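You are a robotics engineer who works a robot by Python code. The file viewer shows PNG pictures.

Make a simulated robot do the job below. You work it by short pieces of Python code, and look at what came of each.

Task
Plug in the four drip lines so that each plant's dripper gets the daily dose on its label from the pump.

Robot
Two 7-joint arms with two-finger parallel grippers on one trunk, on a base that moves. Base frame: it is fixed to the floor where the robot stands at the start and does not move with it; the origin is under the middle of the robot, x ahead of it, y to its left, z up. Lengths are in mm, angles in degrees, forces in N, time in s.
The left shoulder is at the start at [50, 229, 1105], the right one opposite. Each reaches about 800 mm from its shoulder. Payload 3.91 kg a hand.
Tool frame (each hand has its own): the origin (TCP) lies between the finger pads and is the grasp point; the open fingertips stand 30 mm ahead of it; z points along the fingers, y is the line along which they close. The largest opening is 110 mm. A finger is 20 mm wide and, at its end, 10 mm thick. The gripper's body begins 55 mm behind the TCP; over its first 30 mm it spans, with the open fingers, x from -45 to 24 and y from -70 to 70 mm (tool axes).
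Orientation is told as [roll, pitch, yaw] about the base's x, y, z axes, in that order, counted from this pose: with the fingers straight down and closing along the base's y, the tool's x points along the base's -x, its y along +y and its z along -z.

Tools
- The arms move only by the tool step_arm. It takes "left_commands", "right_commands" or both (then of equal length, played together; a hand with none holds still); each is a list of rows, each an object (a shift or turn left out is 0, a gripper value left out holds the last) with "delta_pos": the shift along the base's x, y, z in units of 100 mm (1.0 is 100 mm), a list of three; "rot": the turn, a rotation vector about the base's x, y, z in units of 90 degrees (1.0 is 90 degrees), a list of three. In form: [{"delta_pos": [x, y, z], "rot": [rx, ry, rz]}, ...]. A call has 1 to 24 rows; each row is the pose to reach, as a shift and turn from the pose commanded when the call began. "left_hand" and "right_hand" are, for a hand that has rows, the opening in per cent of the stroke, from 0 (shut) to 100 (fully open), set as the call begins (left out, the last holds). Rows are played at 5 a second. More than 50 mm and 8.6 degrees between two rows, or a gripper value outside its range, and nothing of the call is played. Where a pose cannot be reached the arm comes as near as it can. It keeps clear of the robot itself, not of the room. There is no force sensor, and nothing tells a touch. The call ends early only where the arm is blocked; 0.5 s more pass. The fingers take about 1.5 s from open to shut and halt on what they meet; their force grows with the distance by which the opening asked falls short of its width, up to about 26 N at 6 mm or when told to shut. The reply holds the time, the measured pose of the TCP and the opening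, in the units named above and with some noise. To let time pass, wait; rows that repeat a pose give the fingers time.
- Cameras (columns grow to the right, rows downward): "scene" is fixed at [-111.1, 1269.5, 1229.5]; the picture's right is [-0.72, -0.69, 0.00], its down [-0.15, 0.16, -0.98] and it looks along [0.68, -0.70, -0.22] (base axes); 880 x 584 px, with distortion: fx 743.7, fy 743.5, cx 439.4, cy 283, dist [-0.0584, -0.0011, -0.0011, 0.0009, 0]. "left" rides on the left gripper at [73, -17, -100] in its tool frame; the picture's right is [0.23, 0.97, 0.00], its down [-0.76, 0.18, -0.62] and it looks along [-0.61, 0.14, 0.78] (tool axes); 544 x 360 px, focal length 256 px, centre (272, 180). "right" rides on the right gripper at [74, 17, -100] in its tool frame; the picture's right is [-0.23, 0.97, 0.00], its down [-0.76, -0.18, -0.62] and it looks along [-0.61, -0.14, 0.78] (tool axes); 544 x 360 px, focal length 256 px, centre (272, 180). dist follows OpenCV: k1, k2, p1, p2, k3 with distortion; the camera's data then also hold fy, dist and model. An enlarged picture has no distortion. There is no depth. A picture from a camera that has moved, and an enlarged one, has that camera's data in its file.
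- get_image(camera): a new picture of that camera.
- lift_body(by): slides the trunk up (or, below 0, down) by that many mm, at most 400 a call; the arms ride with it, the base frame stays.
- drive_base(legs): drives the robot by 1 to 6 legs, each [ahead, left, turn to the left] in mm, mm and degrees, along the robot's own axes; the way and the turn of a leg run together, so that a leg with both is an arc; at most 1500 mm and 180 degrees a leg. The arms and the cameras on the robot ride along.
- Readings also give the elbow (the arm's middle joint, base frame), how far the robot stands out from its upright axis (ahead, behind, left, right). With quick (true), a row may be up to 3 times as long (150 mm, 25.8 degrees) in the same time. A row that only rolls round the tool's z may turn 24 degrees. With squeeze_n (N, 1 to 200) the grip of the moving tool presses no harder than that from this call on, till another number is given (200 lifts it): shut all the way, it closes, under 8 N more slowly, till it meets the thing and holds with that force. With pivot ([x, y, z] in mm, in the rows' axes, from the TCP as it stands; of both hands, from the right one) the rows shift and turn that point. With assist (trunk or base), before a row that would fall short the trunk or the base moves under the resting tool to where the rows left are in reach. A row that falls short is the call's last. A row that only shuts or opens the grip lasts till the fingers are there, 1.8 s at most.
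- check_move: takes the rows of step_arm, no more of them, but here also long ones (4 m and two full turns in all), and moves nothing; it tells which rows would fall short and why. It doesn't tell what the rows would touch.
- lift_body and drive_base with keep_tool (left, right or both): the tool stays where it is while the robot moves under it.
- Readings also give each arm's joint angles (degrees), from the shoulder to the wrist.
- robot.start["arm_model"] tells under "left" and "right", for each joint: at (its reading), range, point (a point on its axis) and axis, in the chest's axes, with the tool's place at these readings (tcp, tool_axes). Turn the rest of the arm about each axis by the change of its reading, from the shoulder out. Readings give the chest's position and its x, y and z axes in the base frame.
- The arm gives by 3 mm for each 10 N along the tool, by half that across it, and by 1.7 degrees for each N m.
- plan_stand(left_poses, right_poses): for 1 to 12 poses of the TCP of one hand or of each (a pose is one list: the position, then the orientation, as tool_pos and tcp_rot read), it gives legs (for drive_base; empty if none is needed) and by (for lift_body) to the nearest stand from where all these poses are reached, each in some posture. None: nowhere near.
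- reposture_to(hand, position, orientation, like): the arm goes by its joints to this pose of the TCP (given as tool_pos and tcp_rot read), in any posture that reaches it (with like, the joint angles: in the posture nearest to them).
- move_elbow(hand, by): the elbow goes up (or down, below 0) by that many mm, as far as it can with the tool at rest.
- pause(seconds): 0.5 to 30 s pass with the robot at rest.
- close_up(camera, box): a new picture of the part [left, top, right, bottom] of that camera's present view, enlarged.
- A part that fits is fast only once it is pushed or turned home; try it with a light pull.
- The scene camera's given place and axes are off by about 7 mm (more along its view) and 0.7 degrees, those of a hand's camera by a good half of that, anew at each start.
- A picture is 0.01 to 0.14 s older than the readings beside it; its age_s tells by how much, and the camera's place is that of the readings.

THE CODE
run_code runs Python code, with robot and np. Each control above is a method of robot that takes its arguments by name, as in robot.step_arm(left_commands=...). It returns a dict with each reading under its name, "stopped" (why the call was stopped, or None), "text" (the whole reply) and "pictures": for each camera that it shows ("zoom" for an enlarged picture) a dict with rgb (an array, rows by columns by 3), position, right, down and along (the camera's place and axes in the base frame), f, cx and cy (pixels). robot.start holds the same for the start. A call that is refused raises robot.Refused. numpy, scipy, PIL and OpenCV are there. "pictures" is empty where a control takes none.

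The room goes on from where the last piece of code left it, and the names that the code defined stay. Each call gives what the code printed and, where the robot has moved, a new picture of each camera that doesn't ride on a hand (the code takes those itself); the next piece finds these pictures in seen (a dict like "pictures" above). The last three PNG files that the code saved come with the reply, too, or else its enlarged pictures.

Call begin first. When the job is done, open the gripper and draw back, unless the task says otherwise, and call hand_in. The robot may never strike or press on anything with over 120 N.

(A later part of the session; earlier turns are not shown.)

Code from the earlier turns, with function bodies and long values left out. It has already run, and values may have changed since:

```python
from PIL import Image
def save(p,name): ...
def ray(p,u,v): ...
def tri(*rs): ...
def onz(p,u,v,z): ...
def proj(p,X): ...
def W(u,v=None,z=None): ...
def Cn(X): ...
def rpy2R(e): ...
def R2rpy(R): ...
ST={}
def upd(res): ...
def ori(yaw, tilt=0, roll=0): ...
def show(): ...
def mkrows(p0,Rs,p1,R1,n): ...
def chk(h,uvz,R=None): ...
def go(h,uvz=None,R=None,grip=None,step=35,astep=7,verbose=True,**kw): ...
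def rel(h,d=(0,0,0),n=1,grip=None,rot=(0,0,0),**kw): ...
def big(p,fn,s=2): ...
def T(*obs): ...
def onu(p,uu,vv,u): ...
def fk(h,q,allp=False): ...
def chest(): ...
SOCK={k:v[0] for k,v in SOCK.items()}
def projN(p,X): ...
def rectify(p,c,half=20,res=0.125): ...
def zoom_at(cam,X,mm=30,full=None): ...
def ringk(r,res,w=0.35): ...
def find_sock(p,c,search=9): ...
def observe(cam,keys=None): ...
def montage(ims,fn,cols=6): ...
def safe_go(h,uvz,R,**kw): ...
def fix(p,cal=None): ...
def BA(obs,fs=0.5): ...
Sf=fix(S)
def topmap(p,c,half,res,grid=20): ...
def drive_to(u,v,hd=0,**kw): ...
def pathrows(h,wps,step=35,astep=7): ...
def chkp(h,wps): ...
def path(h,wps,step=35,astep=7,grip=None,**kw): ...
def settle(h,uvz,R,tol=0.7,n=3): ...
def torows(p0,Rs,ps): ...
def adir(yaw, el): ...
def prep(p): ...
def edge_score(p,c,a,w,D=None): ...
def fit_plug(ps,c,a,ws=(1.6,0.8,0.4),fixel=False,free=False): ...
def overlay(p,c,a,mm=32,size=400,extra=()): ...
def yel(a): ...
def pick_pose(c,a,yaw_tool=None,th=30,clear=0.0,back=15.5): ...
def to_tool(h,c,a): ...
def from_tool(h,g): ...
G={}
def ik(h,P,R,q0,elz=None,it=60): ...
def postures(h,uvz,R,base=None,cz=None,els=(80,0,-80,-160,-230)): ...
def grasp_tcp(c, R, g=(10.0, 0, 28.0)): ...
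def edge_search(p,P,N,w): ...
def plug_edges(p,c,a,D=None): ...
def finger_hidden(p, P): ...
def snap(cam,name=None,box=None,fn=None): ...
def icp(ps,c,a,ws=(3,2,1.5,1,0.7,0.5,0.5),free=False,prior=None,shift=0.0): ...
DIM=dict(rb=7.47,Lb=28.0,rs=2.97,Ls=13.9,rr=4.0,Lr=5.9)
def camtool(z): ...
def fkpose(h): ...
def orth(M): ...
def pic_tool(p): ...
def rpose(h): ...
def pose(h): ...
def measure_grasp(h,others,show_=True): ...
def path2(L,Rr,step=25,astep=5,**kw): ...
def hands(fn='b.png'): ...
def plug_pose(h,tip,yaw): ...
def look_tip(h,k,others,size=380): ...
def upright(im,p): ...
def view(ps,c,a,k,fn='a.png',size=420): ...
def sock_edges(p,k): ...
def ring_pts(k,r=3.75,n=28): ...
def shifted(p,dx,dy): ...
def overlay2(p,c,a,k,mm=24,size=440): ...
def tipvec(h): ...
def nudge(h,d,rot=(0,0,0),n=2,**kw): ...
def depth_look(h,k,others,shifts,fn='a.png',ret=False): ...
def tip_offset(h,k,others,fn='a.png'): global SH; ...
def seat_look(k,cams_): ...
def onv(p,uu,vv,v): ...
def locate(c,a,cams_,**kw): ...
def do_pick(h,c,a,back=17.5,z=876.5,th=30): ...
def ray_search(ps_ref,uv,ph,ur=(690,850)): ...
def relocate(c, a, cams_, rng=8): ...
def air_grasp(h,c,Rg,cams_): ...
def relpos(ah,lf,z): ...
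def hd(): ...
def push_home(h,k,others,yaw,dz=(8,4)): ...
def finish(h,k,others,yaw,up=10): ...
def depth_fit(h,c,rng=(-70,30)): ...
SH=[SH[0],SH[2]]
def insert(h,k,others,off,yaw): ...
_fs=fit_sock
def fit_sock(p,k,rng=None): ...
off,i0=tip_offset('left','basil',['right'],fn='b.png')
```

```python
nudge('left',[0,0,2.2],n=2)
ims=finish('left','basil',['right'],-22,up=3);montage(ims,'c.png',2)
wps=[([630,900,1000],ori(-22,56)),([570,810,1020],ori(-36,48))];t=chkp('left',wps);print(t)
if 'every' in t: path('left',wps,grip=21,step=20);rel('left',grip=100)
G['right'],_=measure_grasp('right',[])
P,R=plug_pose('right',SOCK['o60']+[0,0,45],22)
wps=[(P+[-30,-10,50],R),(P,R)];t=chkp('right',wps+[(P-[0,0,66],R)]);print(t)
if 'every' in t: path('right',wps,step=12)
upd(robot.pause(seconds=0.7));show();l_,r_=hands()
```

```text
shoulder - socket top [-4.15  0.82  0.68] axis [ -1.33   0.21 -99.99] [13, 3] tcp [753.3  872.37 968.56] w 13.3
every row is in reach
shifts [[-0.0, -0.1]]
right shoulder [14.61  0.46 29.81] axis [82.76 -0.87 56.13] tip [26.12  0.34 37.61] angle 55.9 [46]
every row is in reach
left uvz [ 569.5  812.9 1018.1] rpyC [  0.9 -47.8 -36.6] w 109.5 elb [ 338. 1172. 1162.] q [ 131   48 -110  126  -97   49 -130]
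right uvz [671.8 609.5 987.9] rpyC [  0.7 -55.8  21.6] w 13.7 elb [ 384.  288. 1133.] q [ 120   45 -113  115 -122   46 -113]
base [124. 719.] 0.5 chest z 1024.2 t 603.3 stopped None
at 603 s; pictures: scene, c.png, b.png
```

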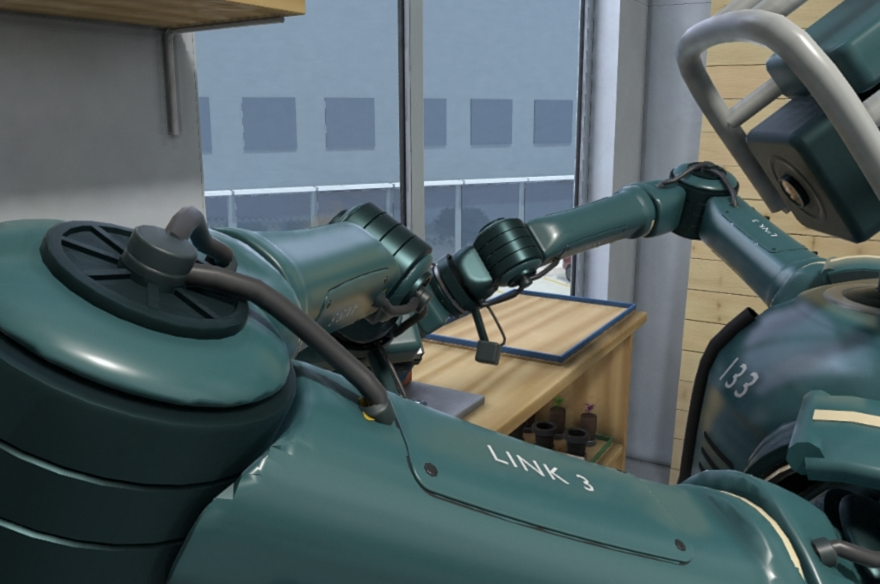

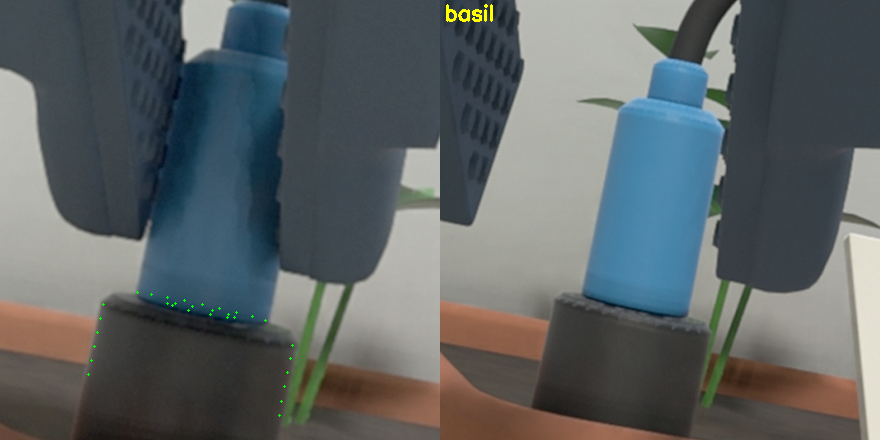

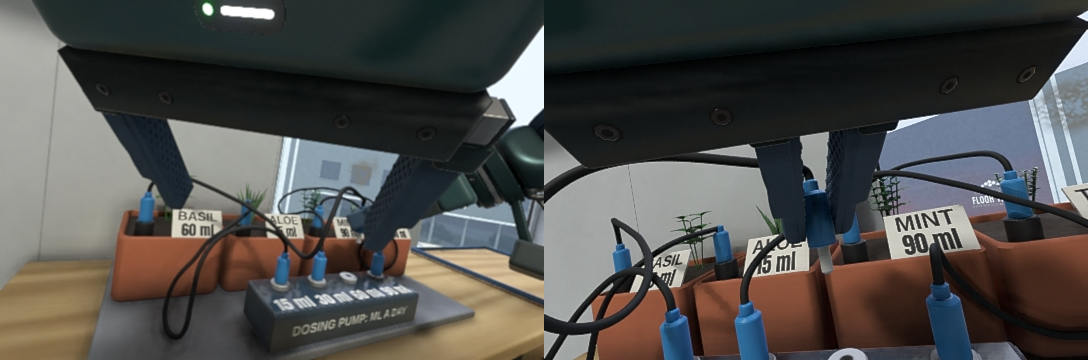

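```python
rel('right',[0,0,-28],n=4)
go('left',[560,790,1010],ori(-34,50));upd(robot.pause(seconds=0.7))
gr,ims=measure_grasp('right',['left']);montage(ims,'a.png',2);l_,r_=hands();print(Cn(pose('right')[1]@gr[1])*100)
```

```text
off by 3.0 0.6 116.3, 45.0, -114.2, 115.5, -128.5, 44.9, -108.4]
right_elbow: [314.7, 368.2, 1120.4]
left joints allow a turn about the tool's z of: [70.0, -300.0]
trunk travel left (down, up): [-245.0, 258.0]
robot x, y, heading: [-40.9, 728.4, 13.5]
stands out: [583.0, 295.0, 502.0, 503.0]
chest position: [-41.7, 731.7, 1027.5]
chest axes: [[0.9723, 0.2338, 0.0], [-0.2338, 0.9723, -0.0002], [0.0, 0.0002, 1.0]]
shifts [[-0.8, -0.2], [1.4, 0.8]]
right shoulder [15.44  1.4  28.28] axis [85.89 -0.05 51.21] tip [27.38  1.39 35.4 ] angle 59.2 [51, 14]
[ -5.64  -1.68 -99.83]
at 606 s; pictures: scene, a.png, b.png
```

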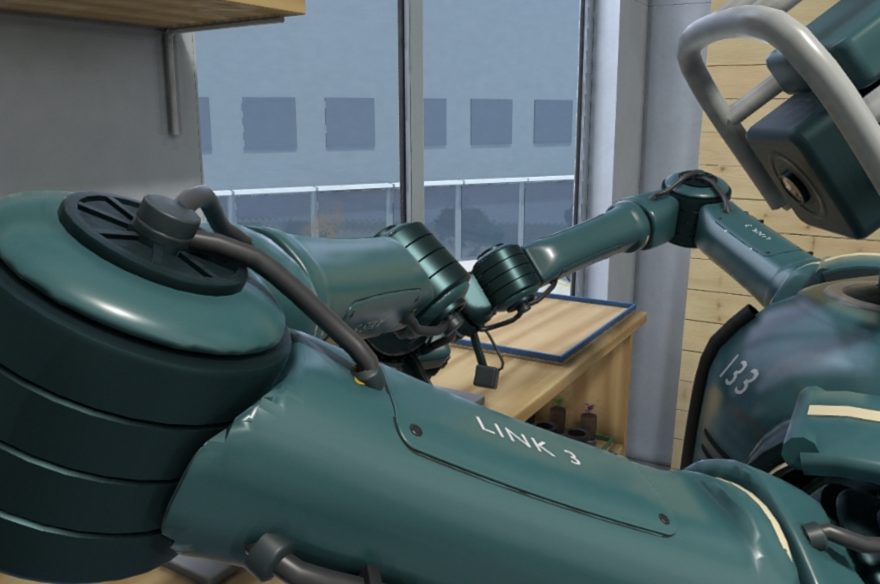

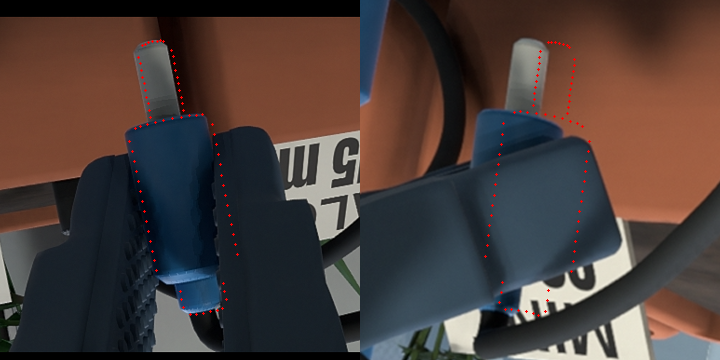

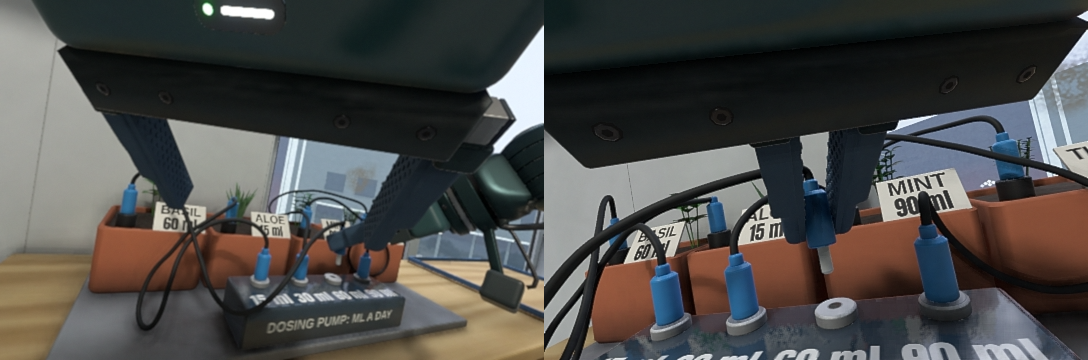

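```python
def tip_offset2(h,k,others,yaw,fn='a.png'):
    global SH
    c,a=from_tool(h,G[h]);ps=[];SH=[]
    for o in [h]+list(others):
        z=zoom_at(o,SOCK[k]+[0,0,26],mm=42,full=Sf if o=='scene' else None);q,sh=fit_sock(fix(z),k);SH.append(sh);ps.append(q)
    res=[icp(ps,c+adir(yaw,0)*t,a,ws=(2.5,2,1.5,1,0.7,0.5,0.5)) for t in(-6,-3,0,3)]
    c,a,ql=max(res,key=lambda r:sum(r[2]));off=c+a*DIM['Ls']-SOCK[k]
    print('tip - hole',off,'axis',a*100,ql,'shifts',np.round(SH,1).tolist(),'in tool',to_tool(h,c,a))
    montage([upright(overlay(p,c,a,mm=36,size=520,extra=[SOCK[k]]),p) for p in ps],fn,2);return off,c,a
off,c,a=tip_offset2('right','o60',['left'],22)
```

```text
tip - hole [-3.23 -0.64 17.42] axis [ -5.24  -1.83 -99.85] [47, 27] shifts [[0.4, -2.0], [-2.6, -2.8]] in tool (array([14.73,  0.1 , 26.17]), array([ 0.86, -0.  ,  0.51]))
at 606 s; pictures: a.png
```

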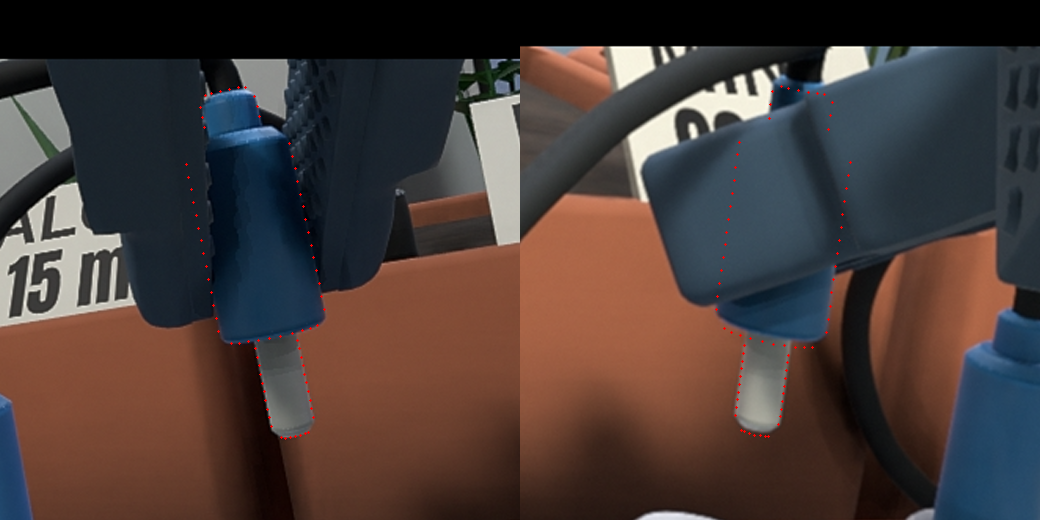

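```python
G['right']=(np.array([15.3,0.5,28.3]),np.array([0.859,0,0.512]));G['right'],_=measure_grasp('right',[])
nudge('right',[3.2,0.6,-8],rot=(1.05,-3.0,0),n=4)
off,c,a=tip_offset2('right','o60',['left'],22,fn='b.png')
if np.hypot(*a[:2])<0.03: insert('right','o60',['left'],off,22)
```

```text
shifts [[-0.1, 0.0]]
right shoulder [15.8   0.78 28.2 ] axis [85.96 -0.12 51.1 ] tip [27.75  0.76 35.31] angle 59.3 [51]
tip - hole [ 0.06 -1.21 10.13] axis [ -1.41   0.7  -99.99] [49, 35] shifts [[1.9, -2.0], [-2.6, -2.8]] in tool (array([14.74, -1.53, 26.77]), array([0.86, 0.01, 0.51]))
tip - hole [0.15 0.67 3.47] axis [ -1.02   0.17 -99.99] [50, 39] shifts [[1.6, -1.6], [-2.6, -2.8]]
shoulder - socket top [0.63 0.1  7.18] axis [  -0.49   -0.03 -100.  ] [29, 9] tcp [677.14 610.02 932.9 ] w 13.7
at 611 s; pictures: scene, b.png, a.png
```

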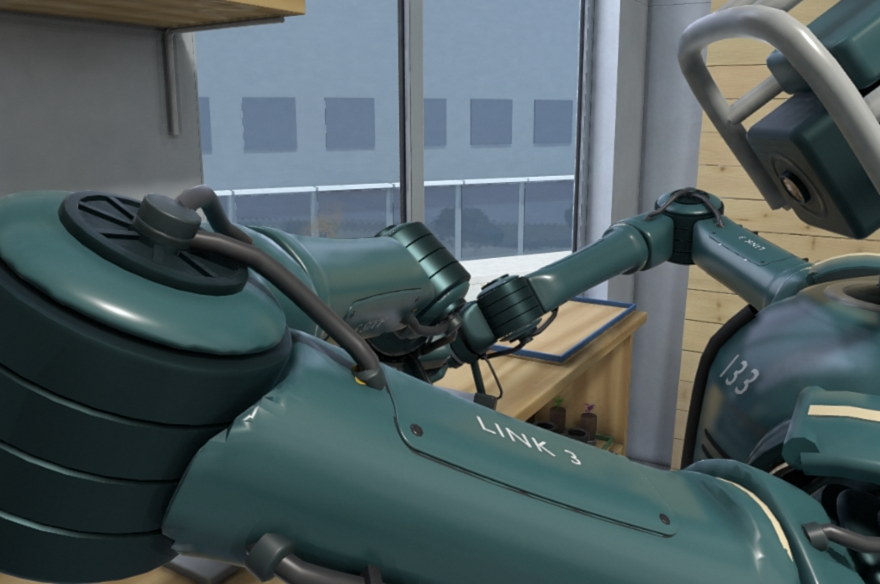

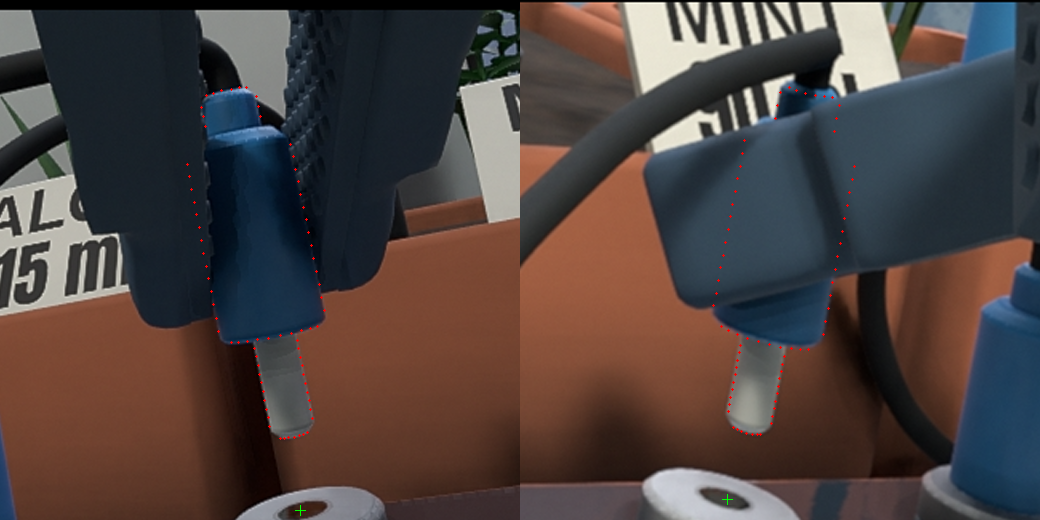

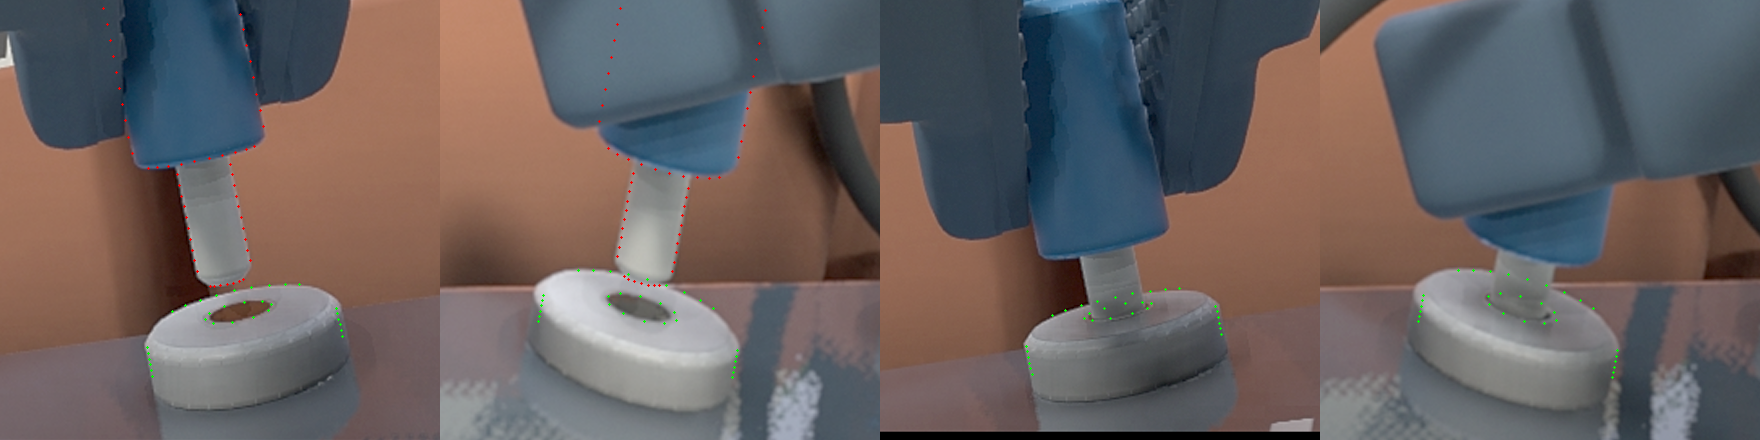

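```python
push_home('right','o60',['left'],22,dz=(12,1.5))
```

```text
shoulder - socket top [-0.06 -0.62  0.34] axis [ -6.62  -1.36 -99.77] [13, 12] tcp [675.75 609.22 925.14] w 13.7
shoulder - socket top [ 0.24 -0.59  0.3 ] axis [ -5.78  -1.15 -99.83] [12, 15] tcp [675.77 609.16 925.09] w 13.7
at 615 s; pictures: scene, b.png
```

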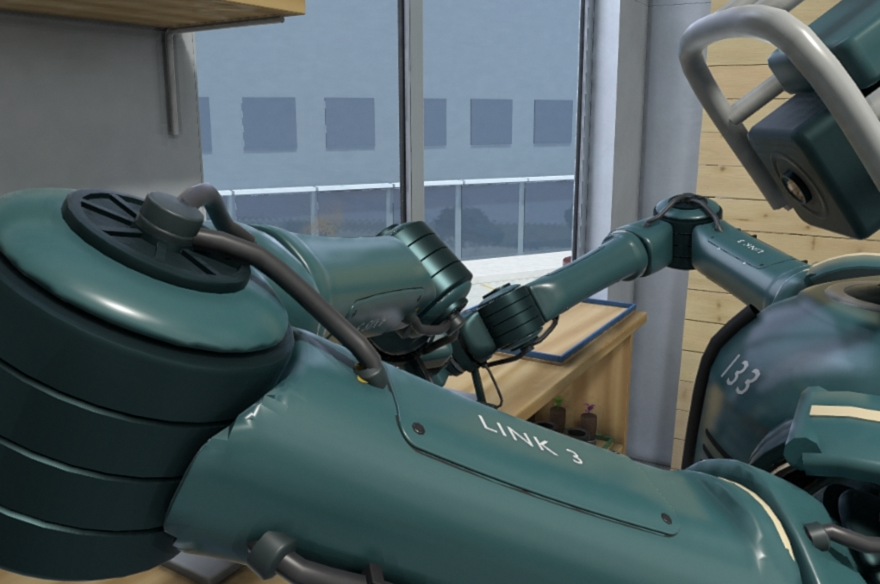

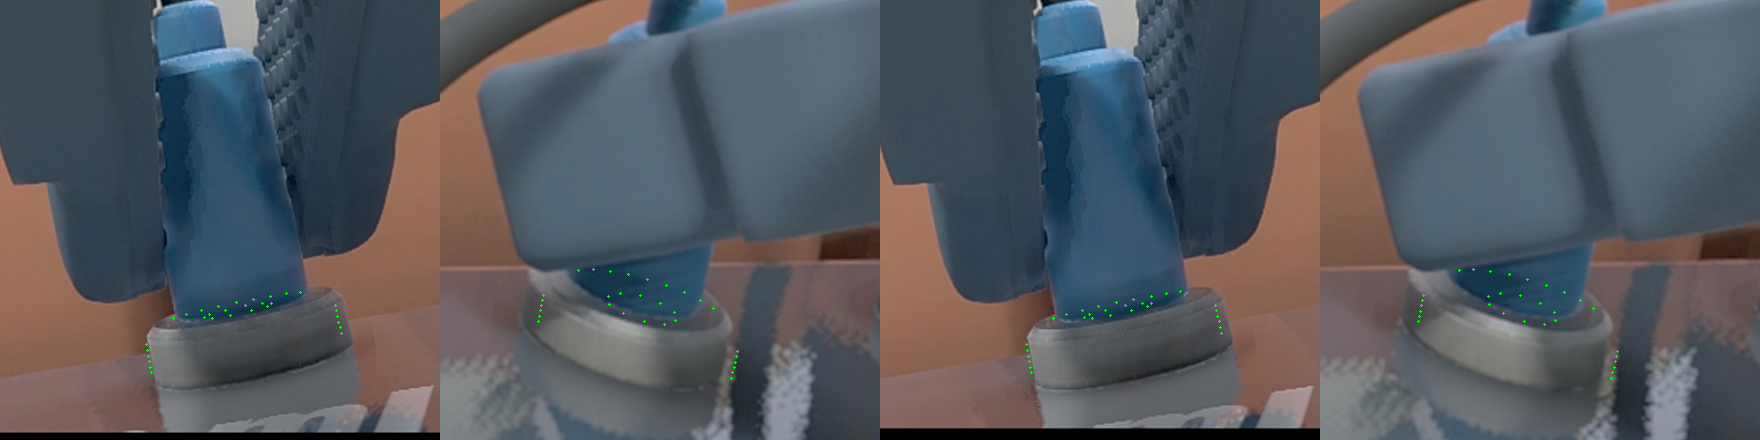

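```python
nudge('right',[0,0,1.5],n=1)
ims=finish('right','o60',['left'],22,up=6);montage(ims,'c.png',2)
wps=[([560,570,965],ori(20,58))];t=chkp('right',wps);print(t)
if 'every' in t: path('right',wps,step=15);rel('right',grip=100)
upd(robot.pause(seconds=1));show()
ims=[]
for k in('o15','o30','o60','o90'): ims+=seat_look(k,['right'])
for k in('basil','aloe'): ims+=seat_look(k,['left'])
for k in('mint','thyme'): ims+=seat_look(k,['right'])
montage(ims,'a.png',4);l_,r_=hands()
```

```text
shoulder - socket top [-5.83 -2.11  0.  ] axis [-12.88  -4.57 -99.06] [17, 16] tcp [675.37 609.48 925.54] w 13.7
every row is in reach
left uvz [ 558.9  790.  1011. ] rpyC [ -0.7 -50.  -33.8] w 109.5 elb [ 353. 1160. 1168.] q [ 130   45 -109  129 -106   49 -118]
right uvz [558.9 569.3 963.9] rpyC [ -0.1 -57.9  20.3] w 109.8 elb [ 323.  228. 1096.] q [ 120   63 -112  142 -134   58 -102]
base [124. 719.] 0.5 chest z 1026.4 t 626.5 stopped None
at 627 s; pictures: scene, c.png, a.png, b.png
```

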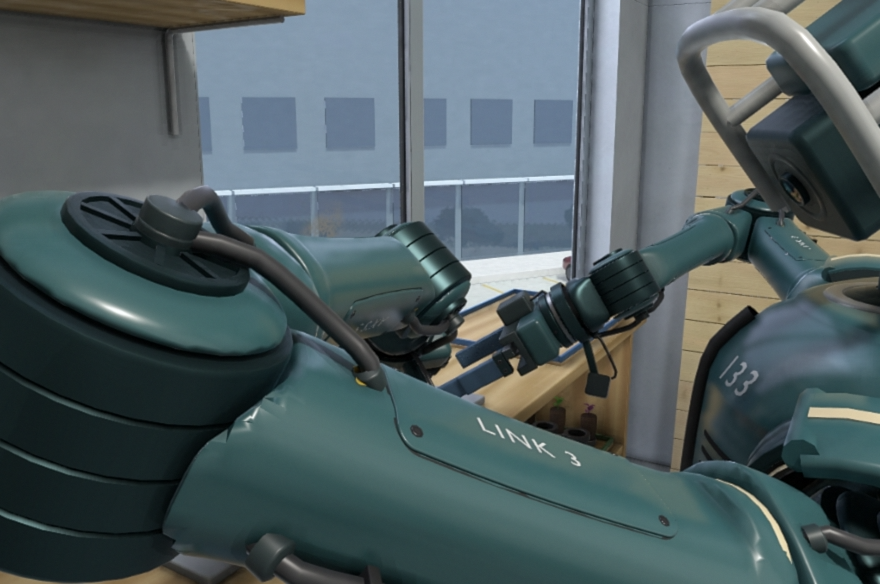

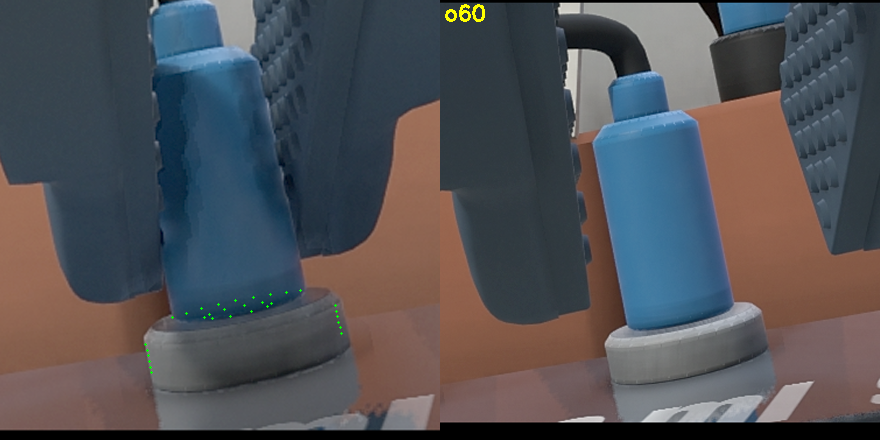

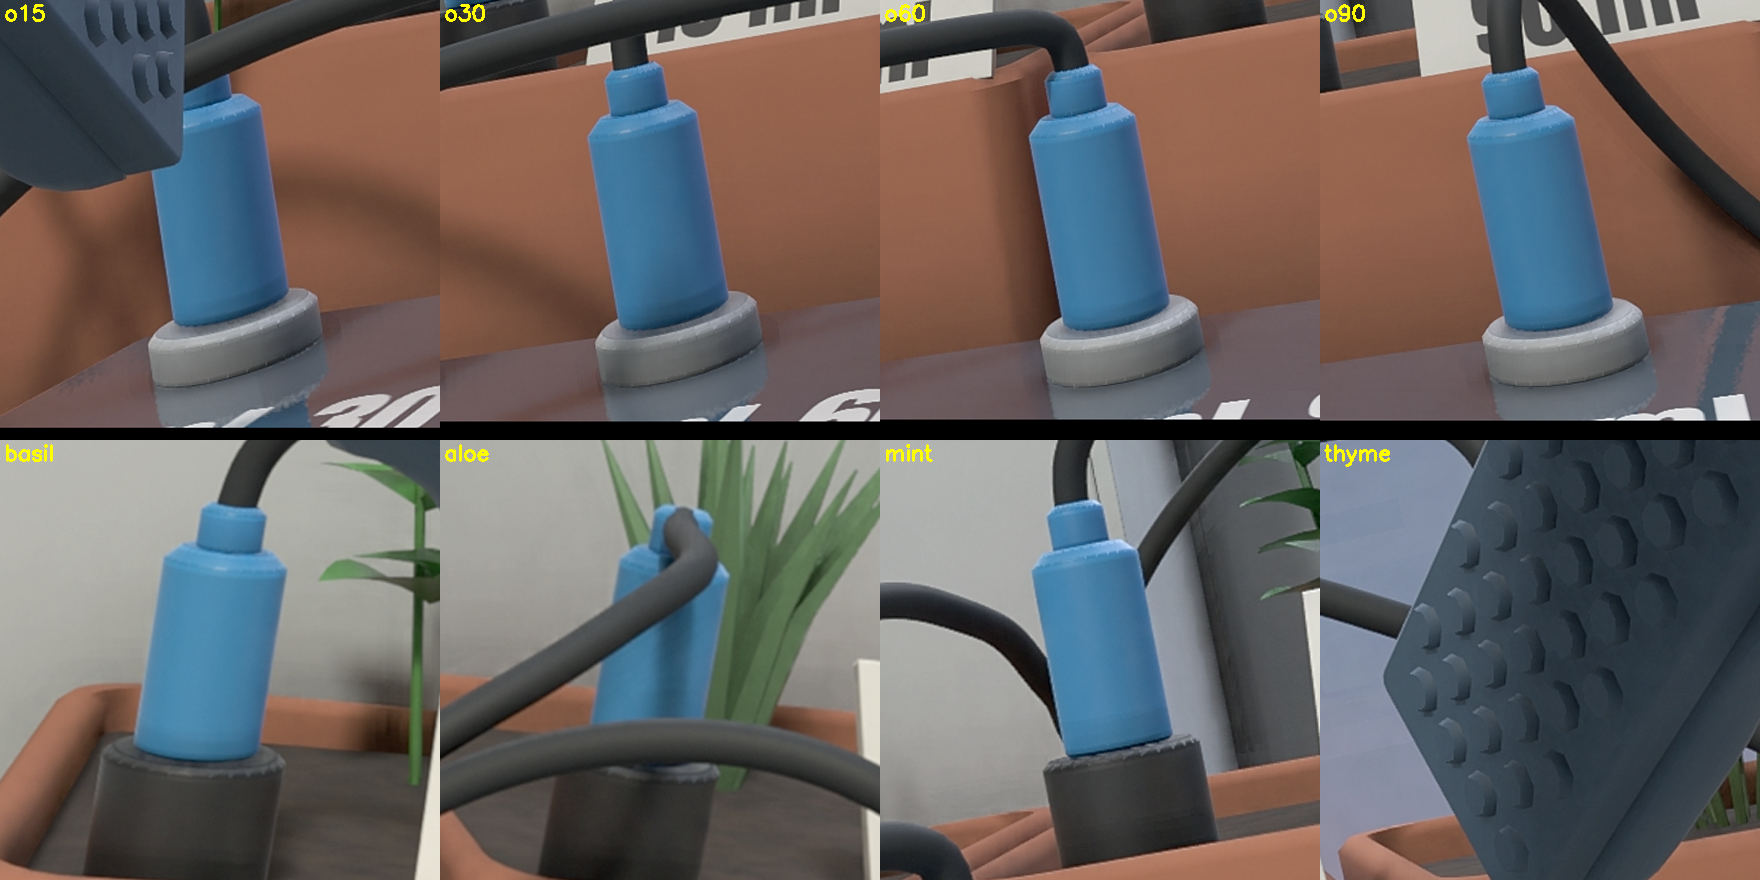

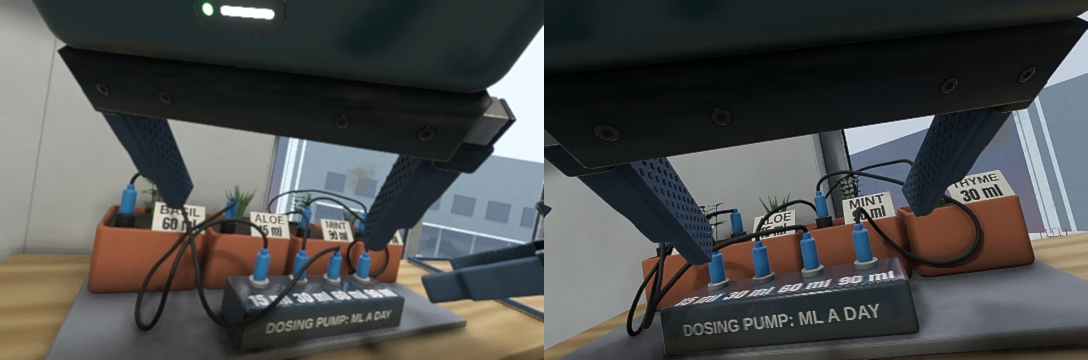

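```python
path2(([560,820,1080],ori(-20,35)),([560,550,1060],ori(12,35)),step=20)
drive_to(40,719,0);drive_to(40,330,0);upd(robot.lift_body(by=70));upd(robot.pause(seconds=5));show()
ims=[]
for k in('basil','aloe','mint','thyme','o15','o30','o60','o90'): ims+=seat_look(k,['scene'])
montage(ims,'a.png',4);snap('scene',box=[60,280,460,560],fn='b.png')
```

```text
left uvz [ 470.8  428.  1150.2] rpyC [ -0.  -35.1 -20.8] w 109.5 elb [ 248.  744. 1285.] q [ 140   39 -106  114  -76   69 -126]
right uvz [ 467.4  159.3 1131.7] rpyC [ -0.1 -35.2  11.2] w 109.8 elb [ 223. -127. 1244.] q [ 138   52 -105  121  -83   76 -123]
base [ 34. 337.] 0.0 chest z 1095.3 t 639.8 stopped None
at 640 s; pictures: scene, a.png, b.png
```

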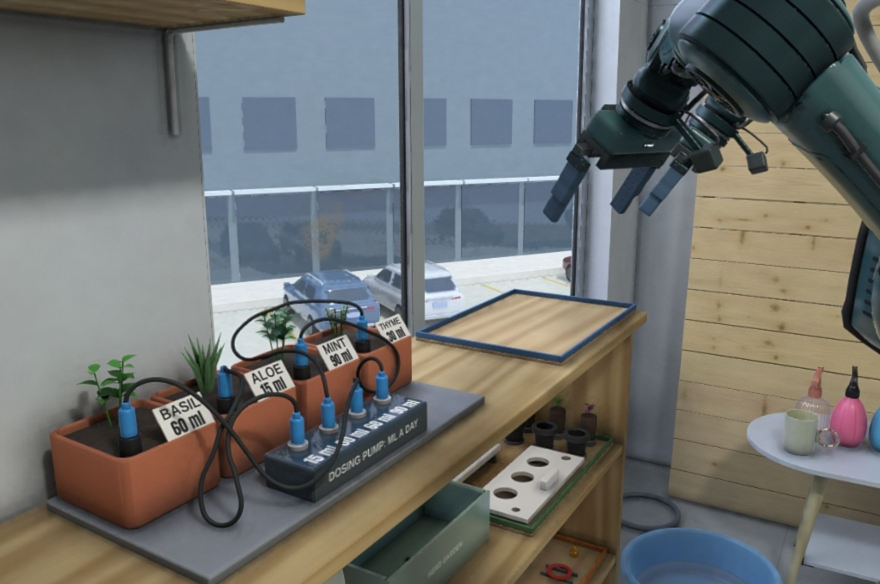

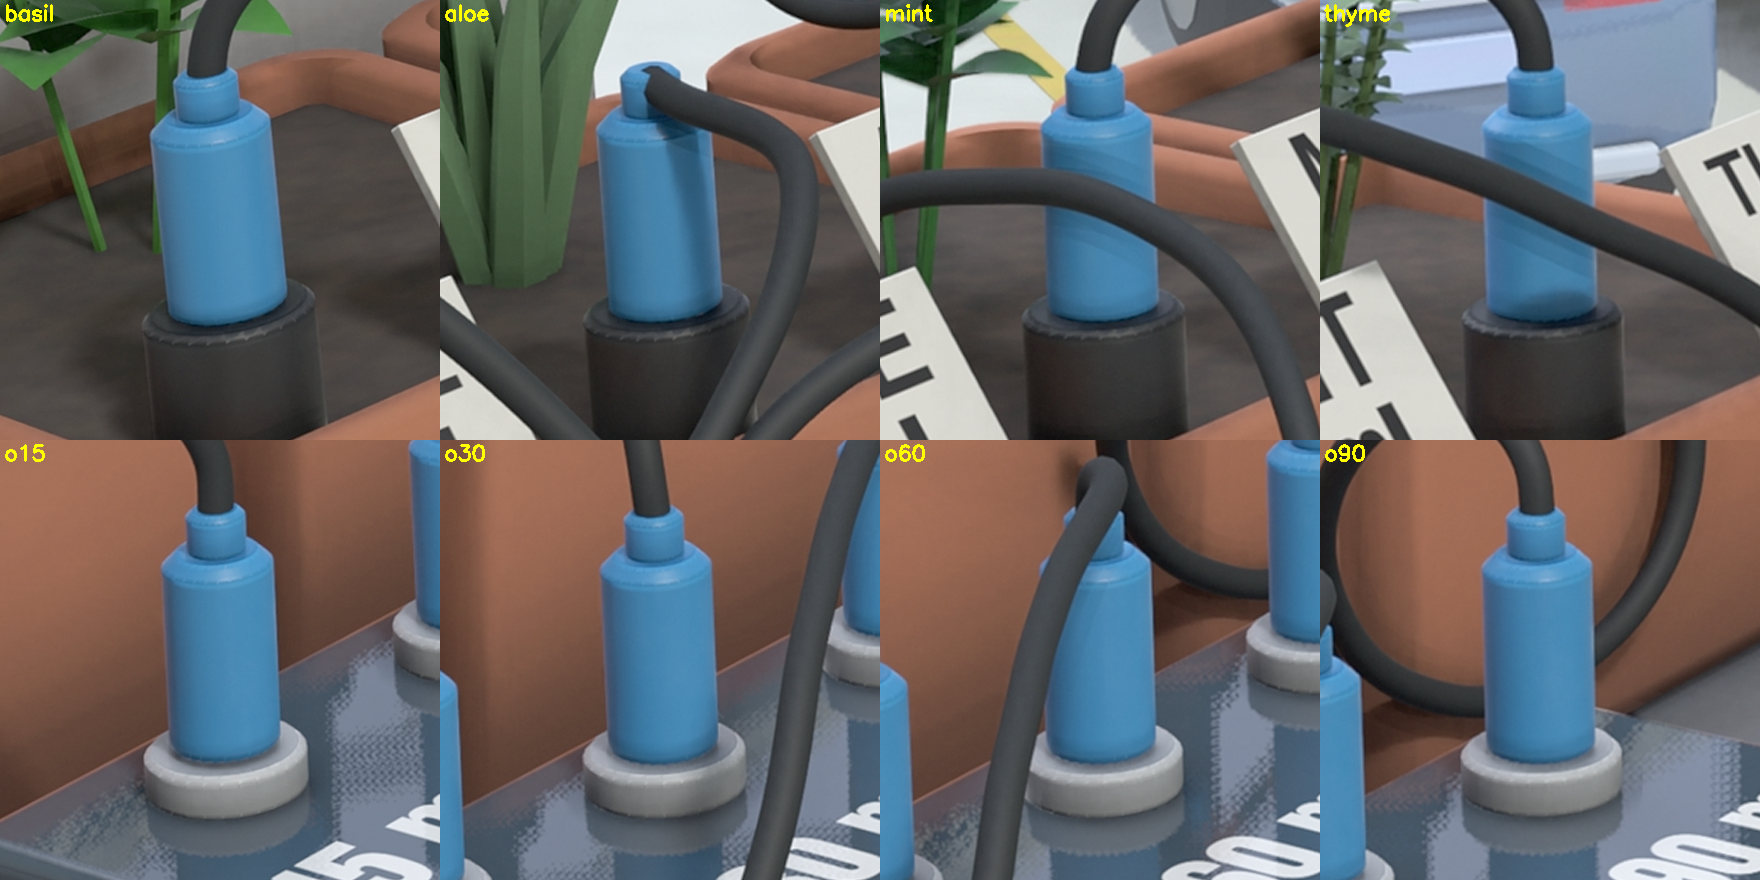

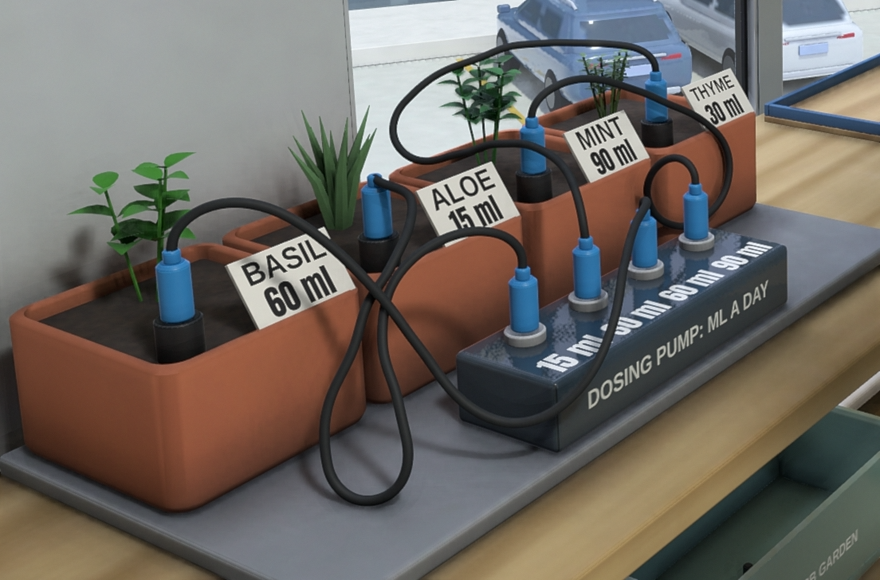

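```python
zs_=fix(zoom_at('scene',SOCK['aloe']+[-20,0,20],mm=20,full=Sf));save(zs_,'a.png')
upd(robot.lift_body(by=-70));drive_to(40,620,0);drive_to(125,620,0)
wps=[([660,740,1060],ori(-15,45)),([690,745,1030],ori(-10,48))];t=chkp('left',wps);print(t)
if 'every' in t: path('left',wps,grip=40,step=20)
wps=[([590,560,1050],ori(30,48))];t=chkp('right',wps);print(t)
if 'every' in t: path('right',wps,step=20)
upd(robot.pause(seconds=0.7));show()
zl_=fix(zoom_at('left',SOCK['aloe']+[-20,0,20],mm=45));save(zl_,'b.png');zr_=fix(zoom_at('right',SOCK['aloe']+[-20,0,20],mm=45));save(zr_,'c.png')
```

```text
every row is in reach
every row is in reach
left uvz [ 689.6  745.8 1029.9] rpyC [  0.5 -48.  -10.4] w 44.3 elb [ 381. 1015. 1183.] q [ 129   37 -115  104 -103   56 -116]
right uvz [ 591.5  562.7 1049.7] rpyC [  0.3 -48.1  29.8] w 109.8 elb [ 371.  207. 1178.] q [ 128   39 -103  118  -98   56 -123]
base [121. 619.] -0.2 chest z 1025.8 t 650.4 stopped None
at 650 s; pictures: scene, a.png, b.png, c.png
```

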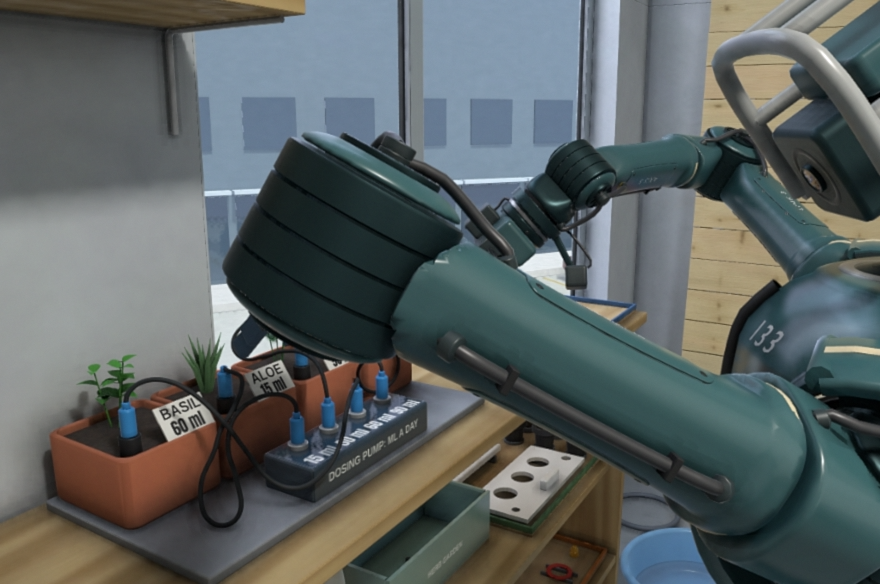

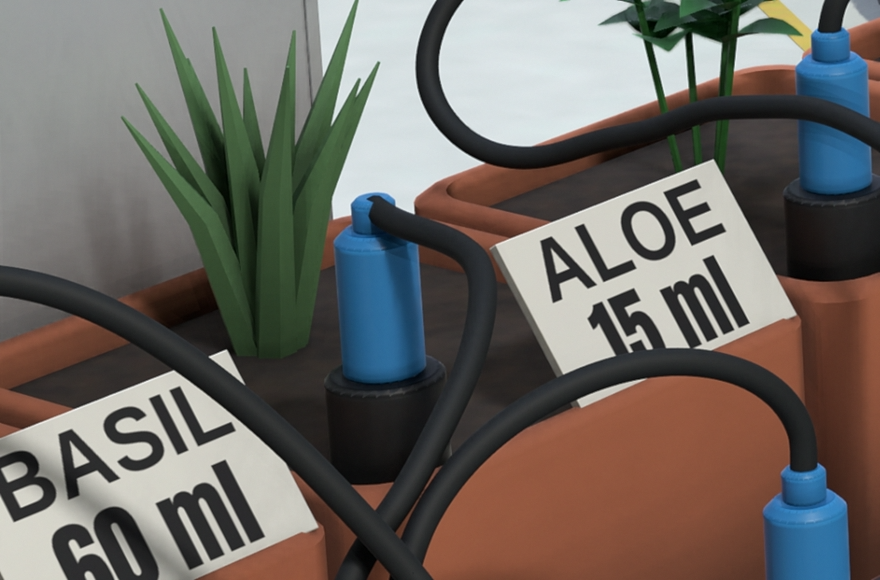

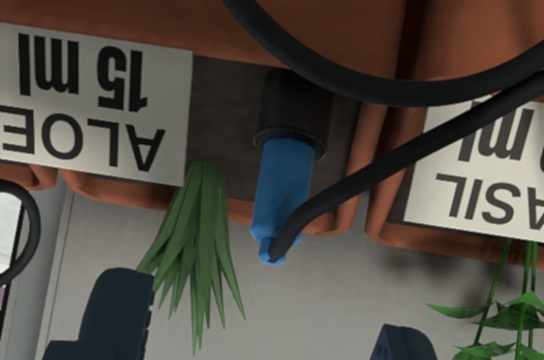

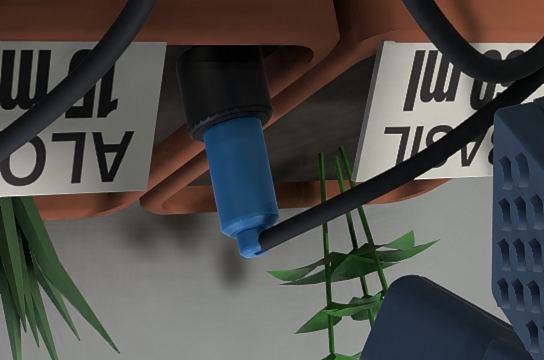

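```python
def dense(pts,n=150):
    pts=np.array(pts,float);s=np.r_[0,np.cumsum(np.linalg.norm(np.diff(pts,axis=0),axis=1))];t=np.linspace(0,s[-1],n);return np.c_[np.interp(t,s,pts[:,0]),np.interp(t,s,pts[:,1])]
cs=[(378,210),(410,226),(450,243),(478,275),(482,320),(465,385),(432,455),(392,520)]
cl_=dense([(275,255),(287,232),(305,210),(350,185),(400,158),(480,110),(544,70)]);cr_=dense([(258,243),(300,222),(350,200),(420,165),(490,115)])
for uv in cs:
    best=None
    for u in np.arange(680,785,0.5):
        X=onu(zs_,uv[0],uv[1],u);e=np.linalg.norm(cl_-proj(zl_,W(X)),axis=1).min()+np.linalg.norm(cr_-proj(zr_,W(X)),axis=1).min()
        if best is None or e<best[0]: best=(e,X)
    print(uv,best[1].round(1),round(best[0],1))
```

```text
(378, 210) [772.5 739.1 973.7] 4.7
(410, 226) [762.  741.2 973.1] 1.7
(450, 243) [749.5 743.5 972.8] 1.9
(478, 275) [736.  750.  971.3] 3.7
(482, 320) [726.  759.  967.7] 2.1
(465, 385) [720.5 769.  960.1] 24.2
(432, 455) [720.  777.9 950.4] 79.8
(392, 520) [720.5 787.2 941.9] 121.2
at 650 s; pictures: none, as the robot has not moved
```

```python
Rk=ori(-12,50);pin=np.array([748.,744,973]);Pk=pin-Cn(Rk@np.array([0,0.7,24.]))
go('left',Pk+[-10,2,30],Rk,grip=22,step=15);go('left',Pk,Rk,step=8);print(settle('left',Pk,Rk,n=2))
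zl_=fix(zoom_at('left',pin,mm=35));zr_=fix(zoom_at('right',pin,mm=45));Image.fromarray(np.hstack([zl_['rgb'][::-1,::-1],zr_['rgb'][::-1,::-1]])).save('a.png')
```

```text
[-0.65 -0.66 -1.43]
at 654 s; pictures: scene, a.png
```

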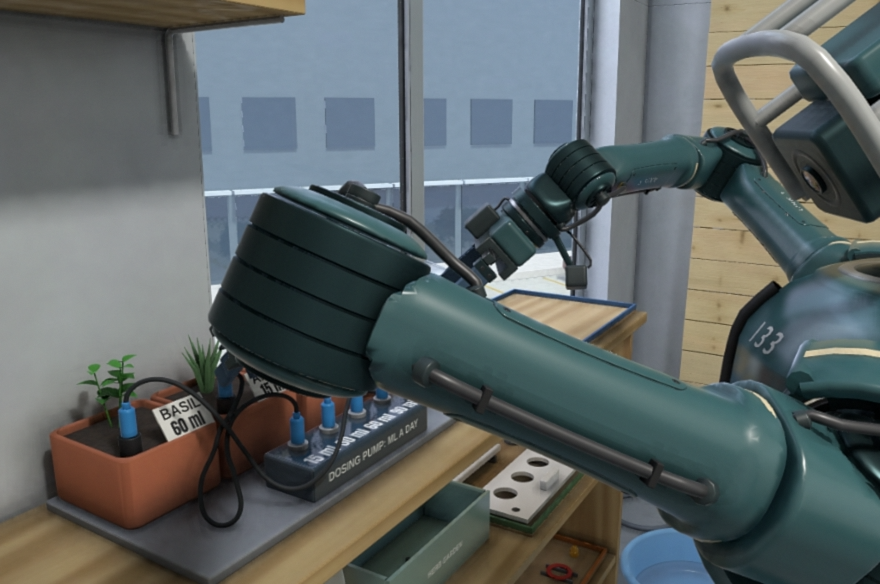

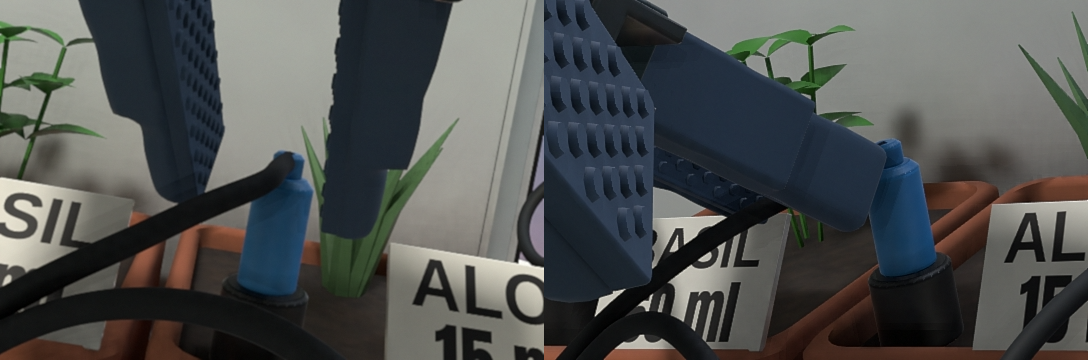

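```python
rel('left',grip=0,squeeze_n=6);upd(robot.pause(seconds=1.5));print('width',ST['left_gripper_width'])
if 1.5<ST['left_gripper_width']<8:
    piv=np.array([776.2,737.5,974.]);wps=[]
    for t in np.linspace(0,1,9)[1:]:
        an=np.radians(92*t);r=28.5-1.5*t;q=piv+np.array([-r*np.cos(an)*0.975,r*np.cos(an)*0.225,r*np.sin(an)]);Rq=ori(-12,50-32*t)
        wps.append((q-Cn(Rq@np.array([0,0.7,24.])),Rq))
    t=chkp('left',wps);print(t)
    if 'every' in t:
        path('left',wps,step=3,astep=2);upd(robot.pause(seconds=4));show()
    q=SOCK['aloe']+[0,0,40];zl_=fix(zoom_at('left',q,mm=45));zr_=fix(zoom_at('right',q,mm=55));Image.fromarray(np.hstack([zl_['rgb'][::-1,::-1],zr_['rgb'][::-1,::-1]])).save('a.png')
```

```text
width 4.3
every row is in reach
left uvz [ 769.8  738.7 1023.6] rpyC [ -0.  -18.1 -12.3] w 4.3 elb [ 450.  900. 1149.] q [ 115   12 -108   46  -70   82 -160]
right uvz [ 591.6  562.6 1049.5] rpyC [  0.3 -48.1  29.8] w 109.8 elb [ 370.  209. 1176.] q [ 128   39 -102  118  -97   56 -123]
base [121. 619.] -0.2 chest z 1024.5 t 666.7 stopped None
at 667 s; pictures: scene, a.png
```

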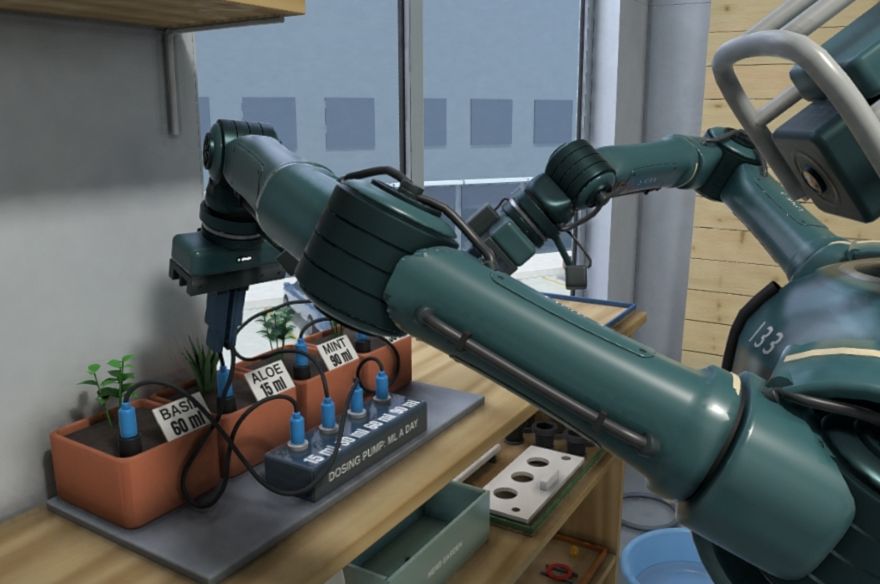

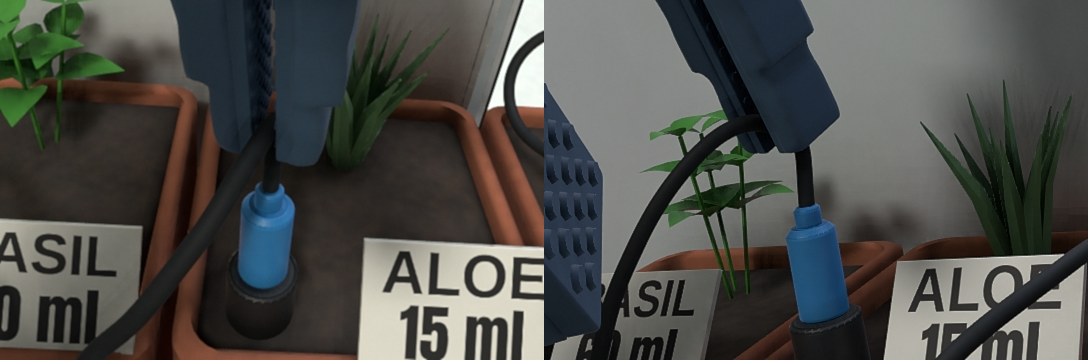

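```python
rel('left',grip=18,squeeze_n=200);upd(robot.pause(seconds=1.5))
wps=[([760,741,1060],ori(-12,20)),([650,760,1090],ori(-12,30)),([560,800,1090],ori(-12,30))];t=chkp('left',wps);print(t)
if 'every' in t:
    path('left',wps,step=15);rel('left',grip=100)
    drive_to(40,620,0);drive_to(40,330,0);upd(robot.lift_body(by=70));upd(robot.pause(seconds=10));show()
    ims=[]
    for k in('basil','aloe','mint','thyme','o15','o30','o60','o90'): ims+=seat_look(k,['scene'])
    montage(ims,'a.png',4);snap('scene',box=[60,280,460,560],fn='b.png')
```

```text
every row is in reach
left uvz [ 476.   513.1 1159.2] rpyC [  0.1 -30.  -11.9] w 109.6 elb [ 227.  782. 1264.] q [ 142   49 -108  112  -74   80 -131]
right uvz [ 509.   274.2 1119.6] rpyC [  0.2 -48.1  29.8] w 109.8 elb [ 287.  -75. 1246.] q [ 128   39 -102  118  -98   56 -123]
base [ 34. 333.] -0.2 chest z 1096.0 t 690.7 stopped None
at 691 s; pictures: scene, a.png, b.png
```

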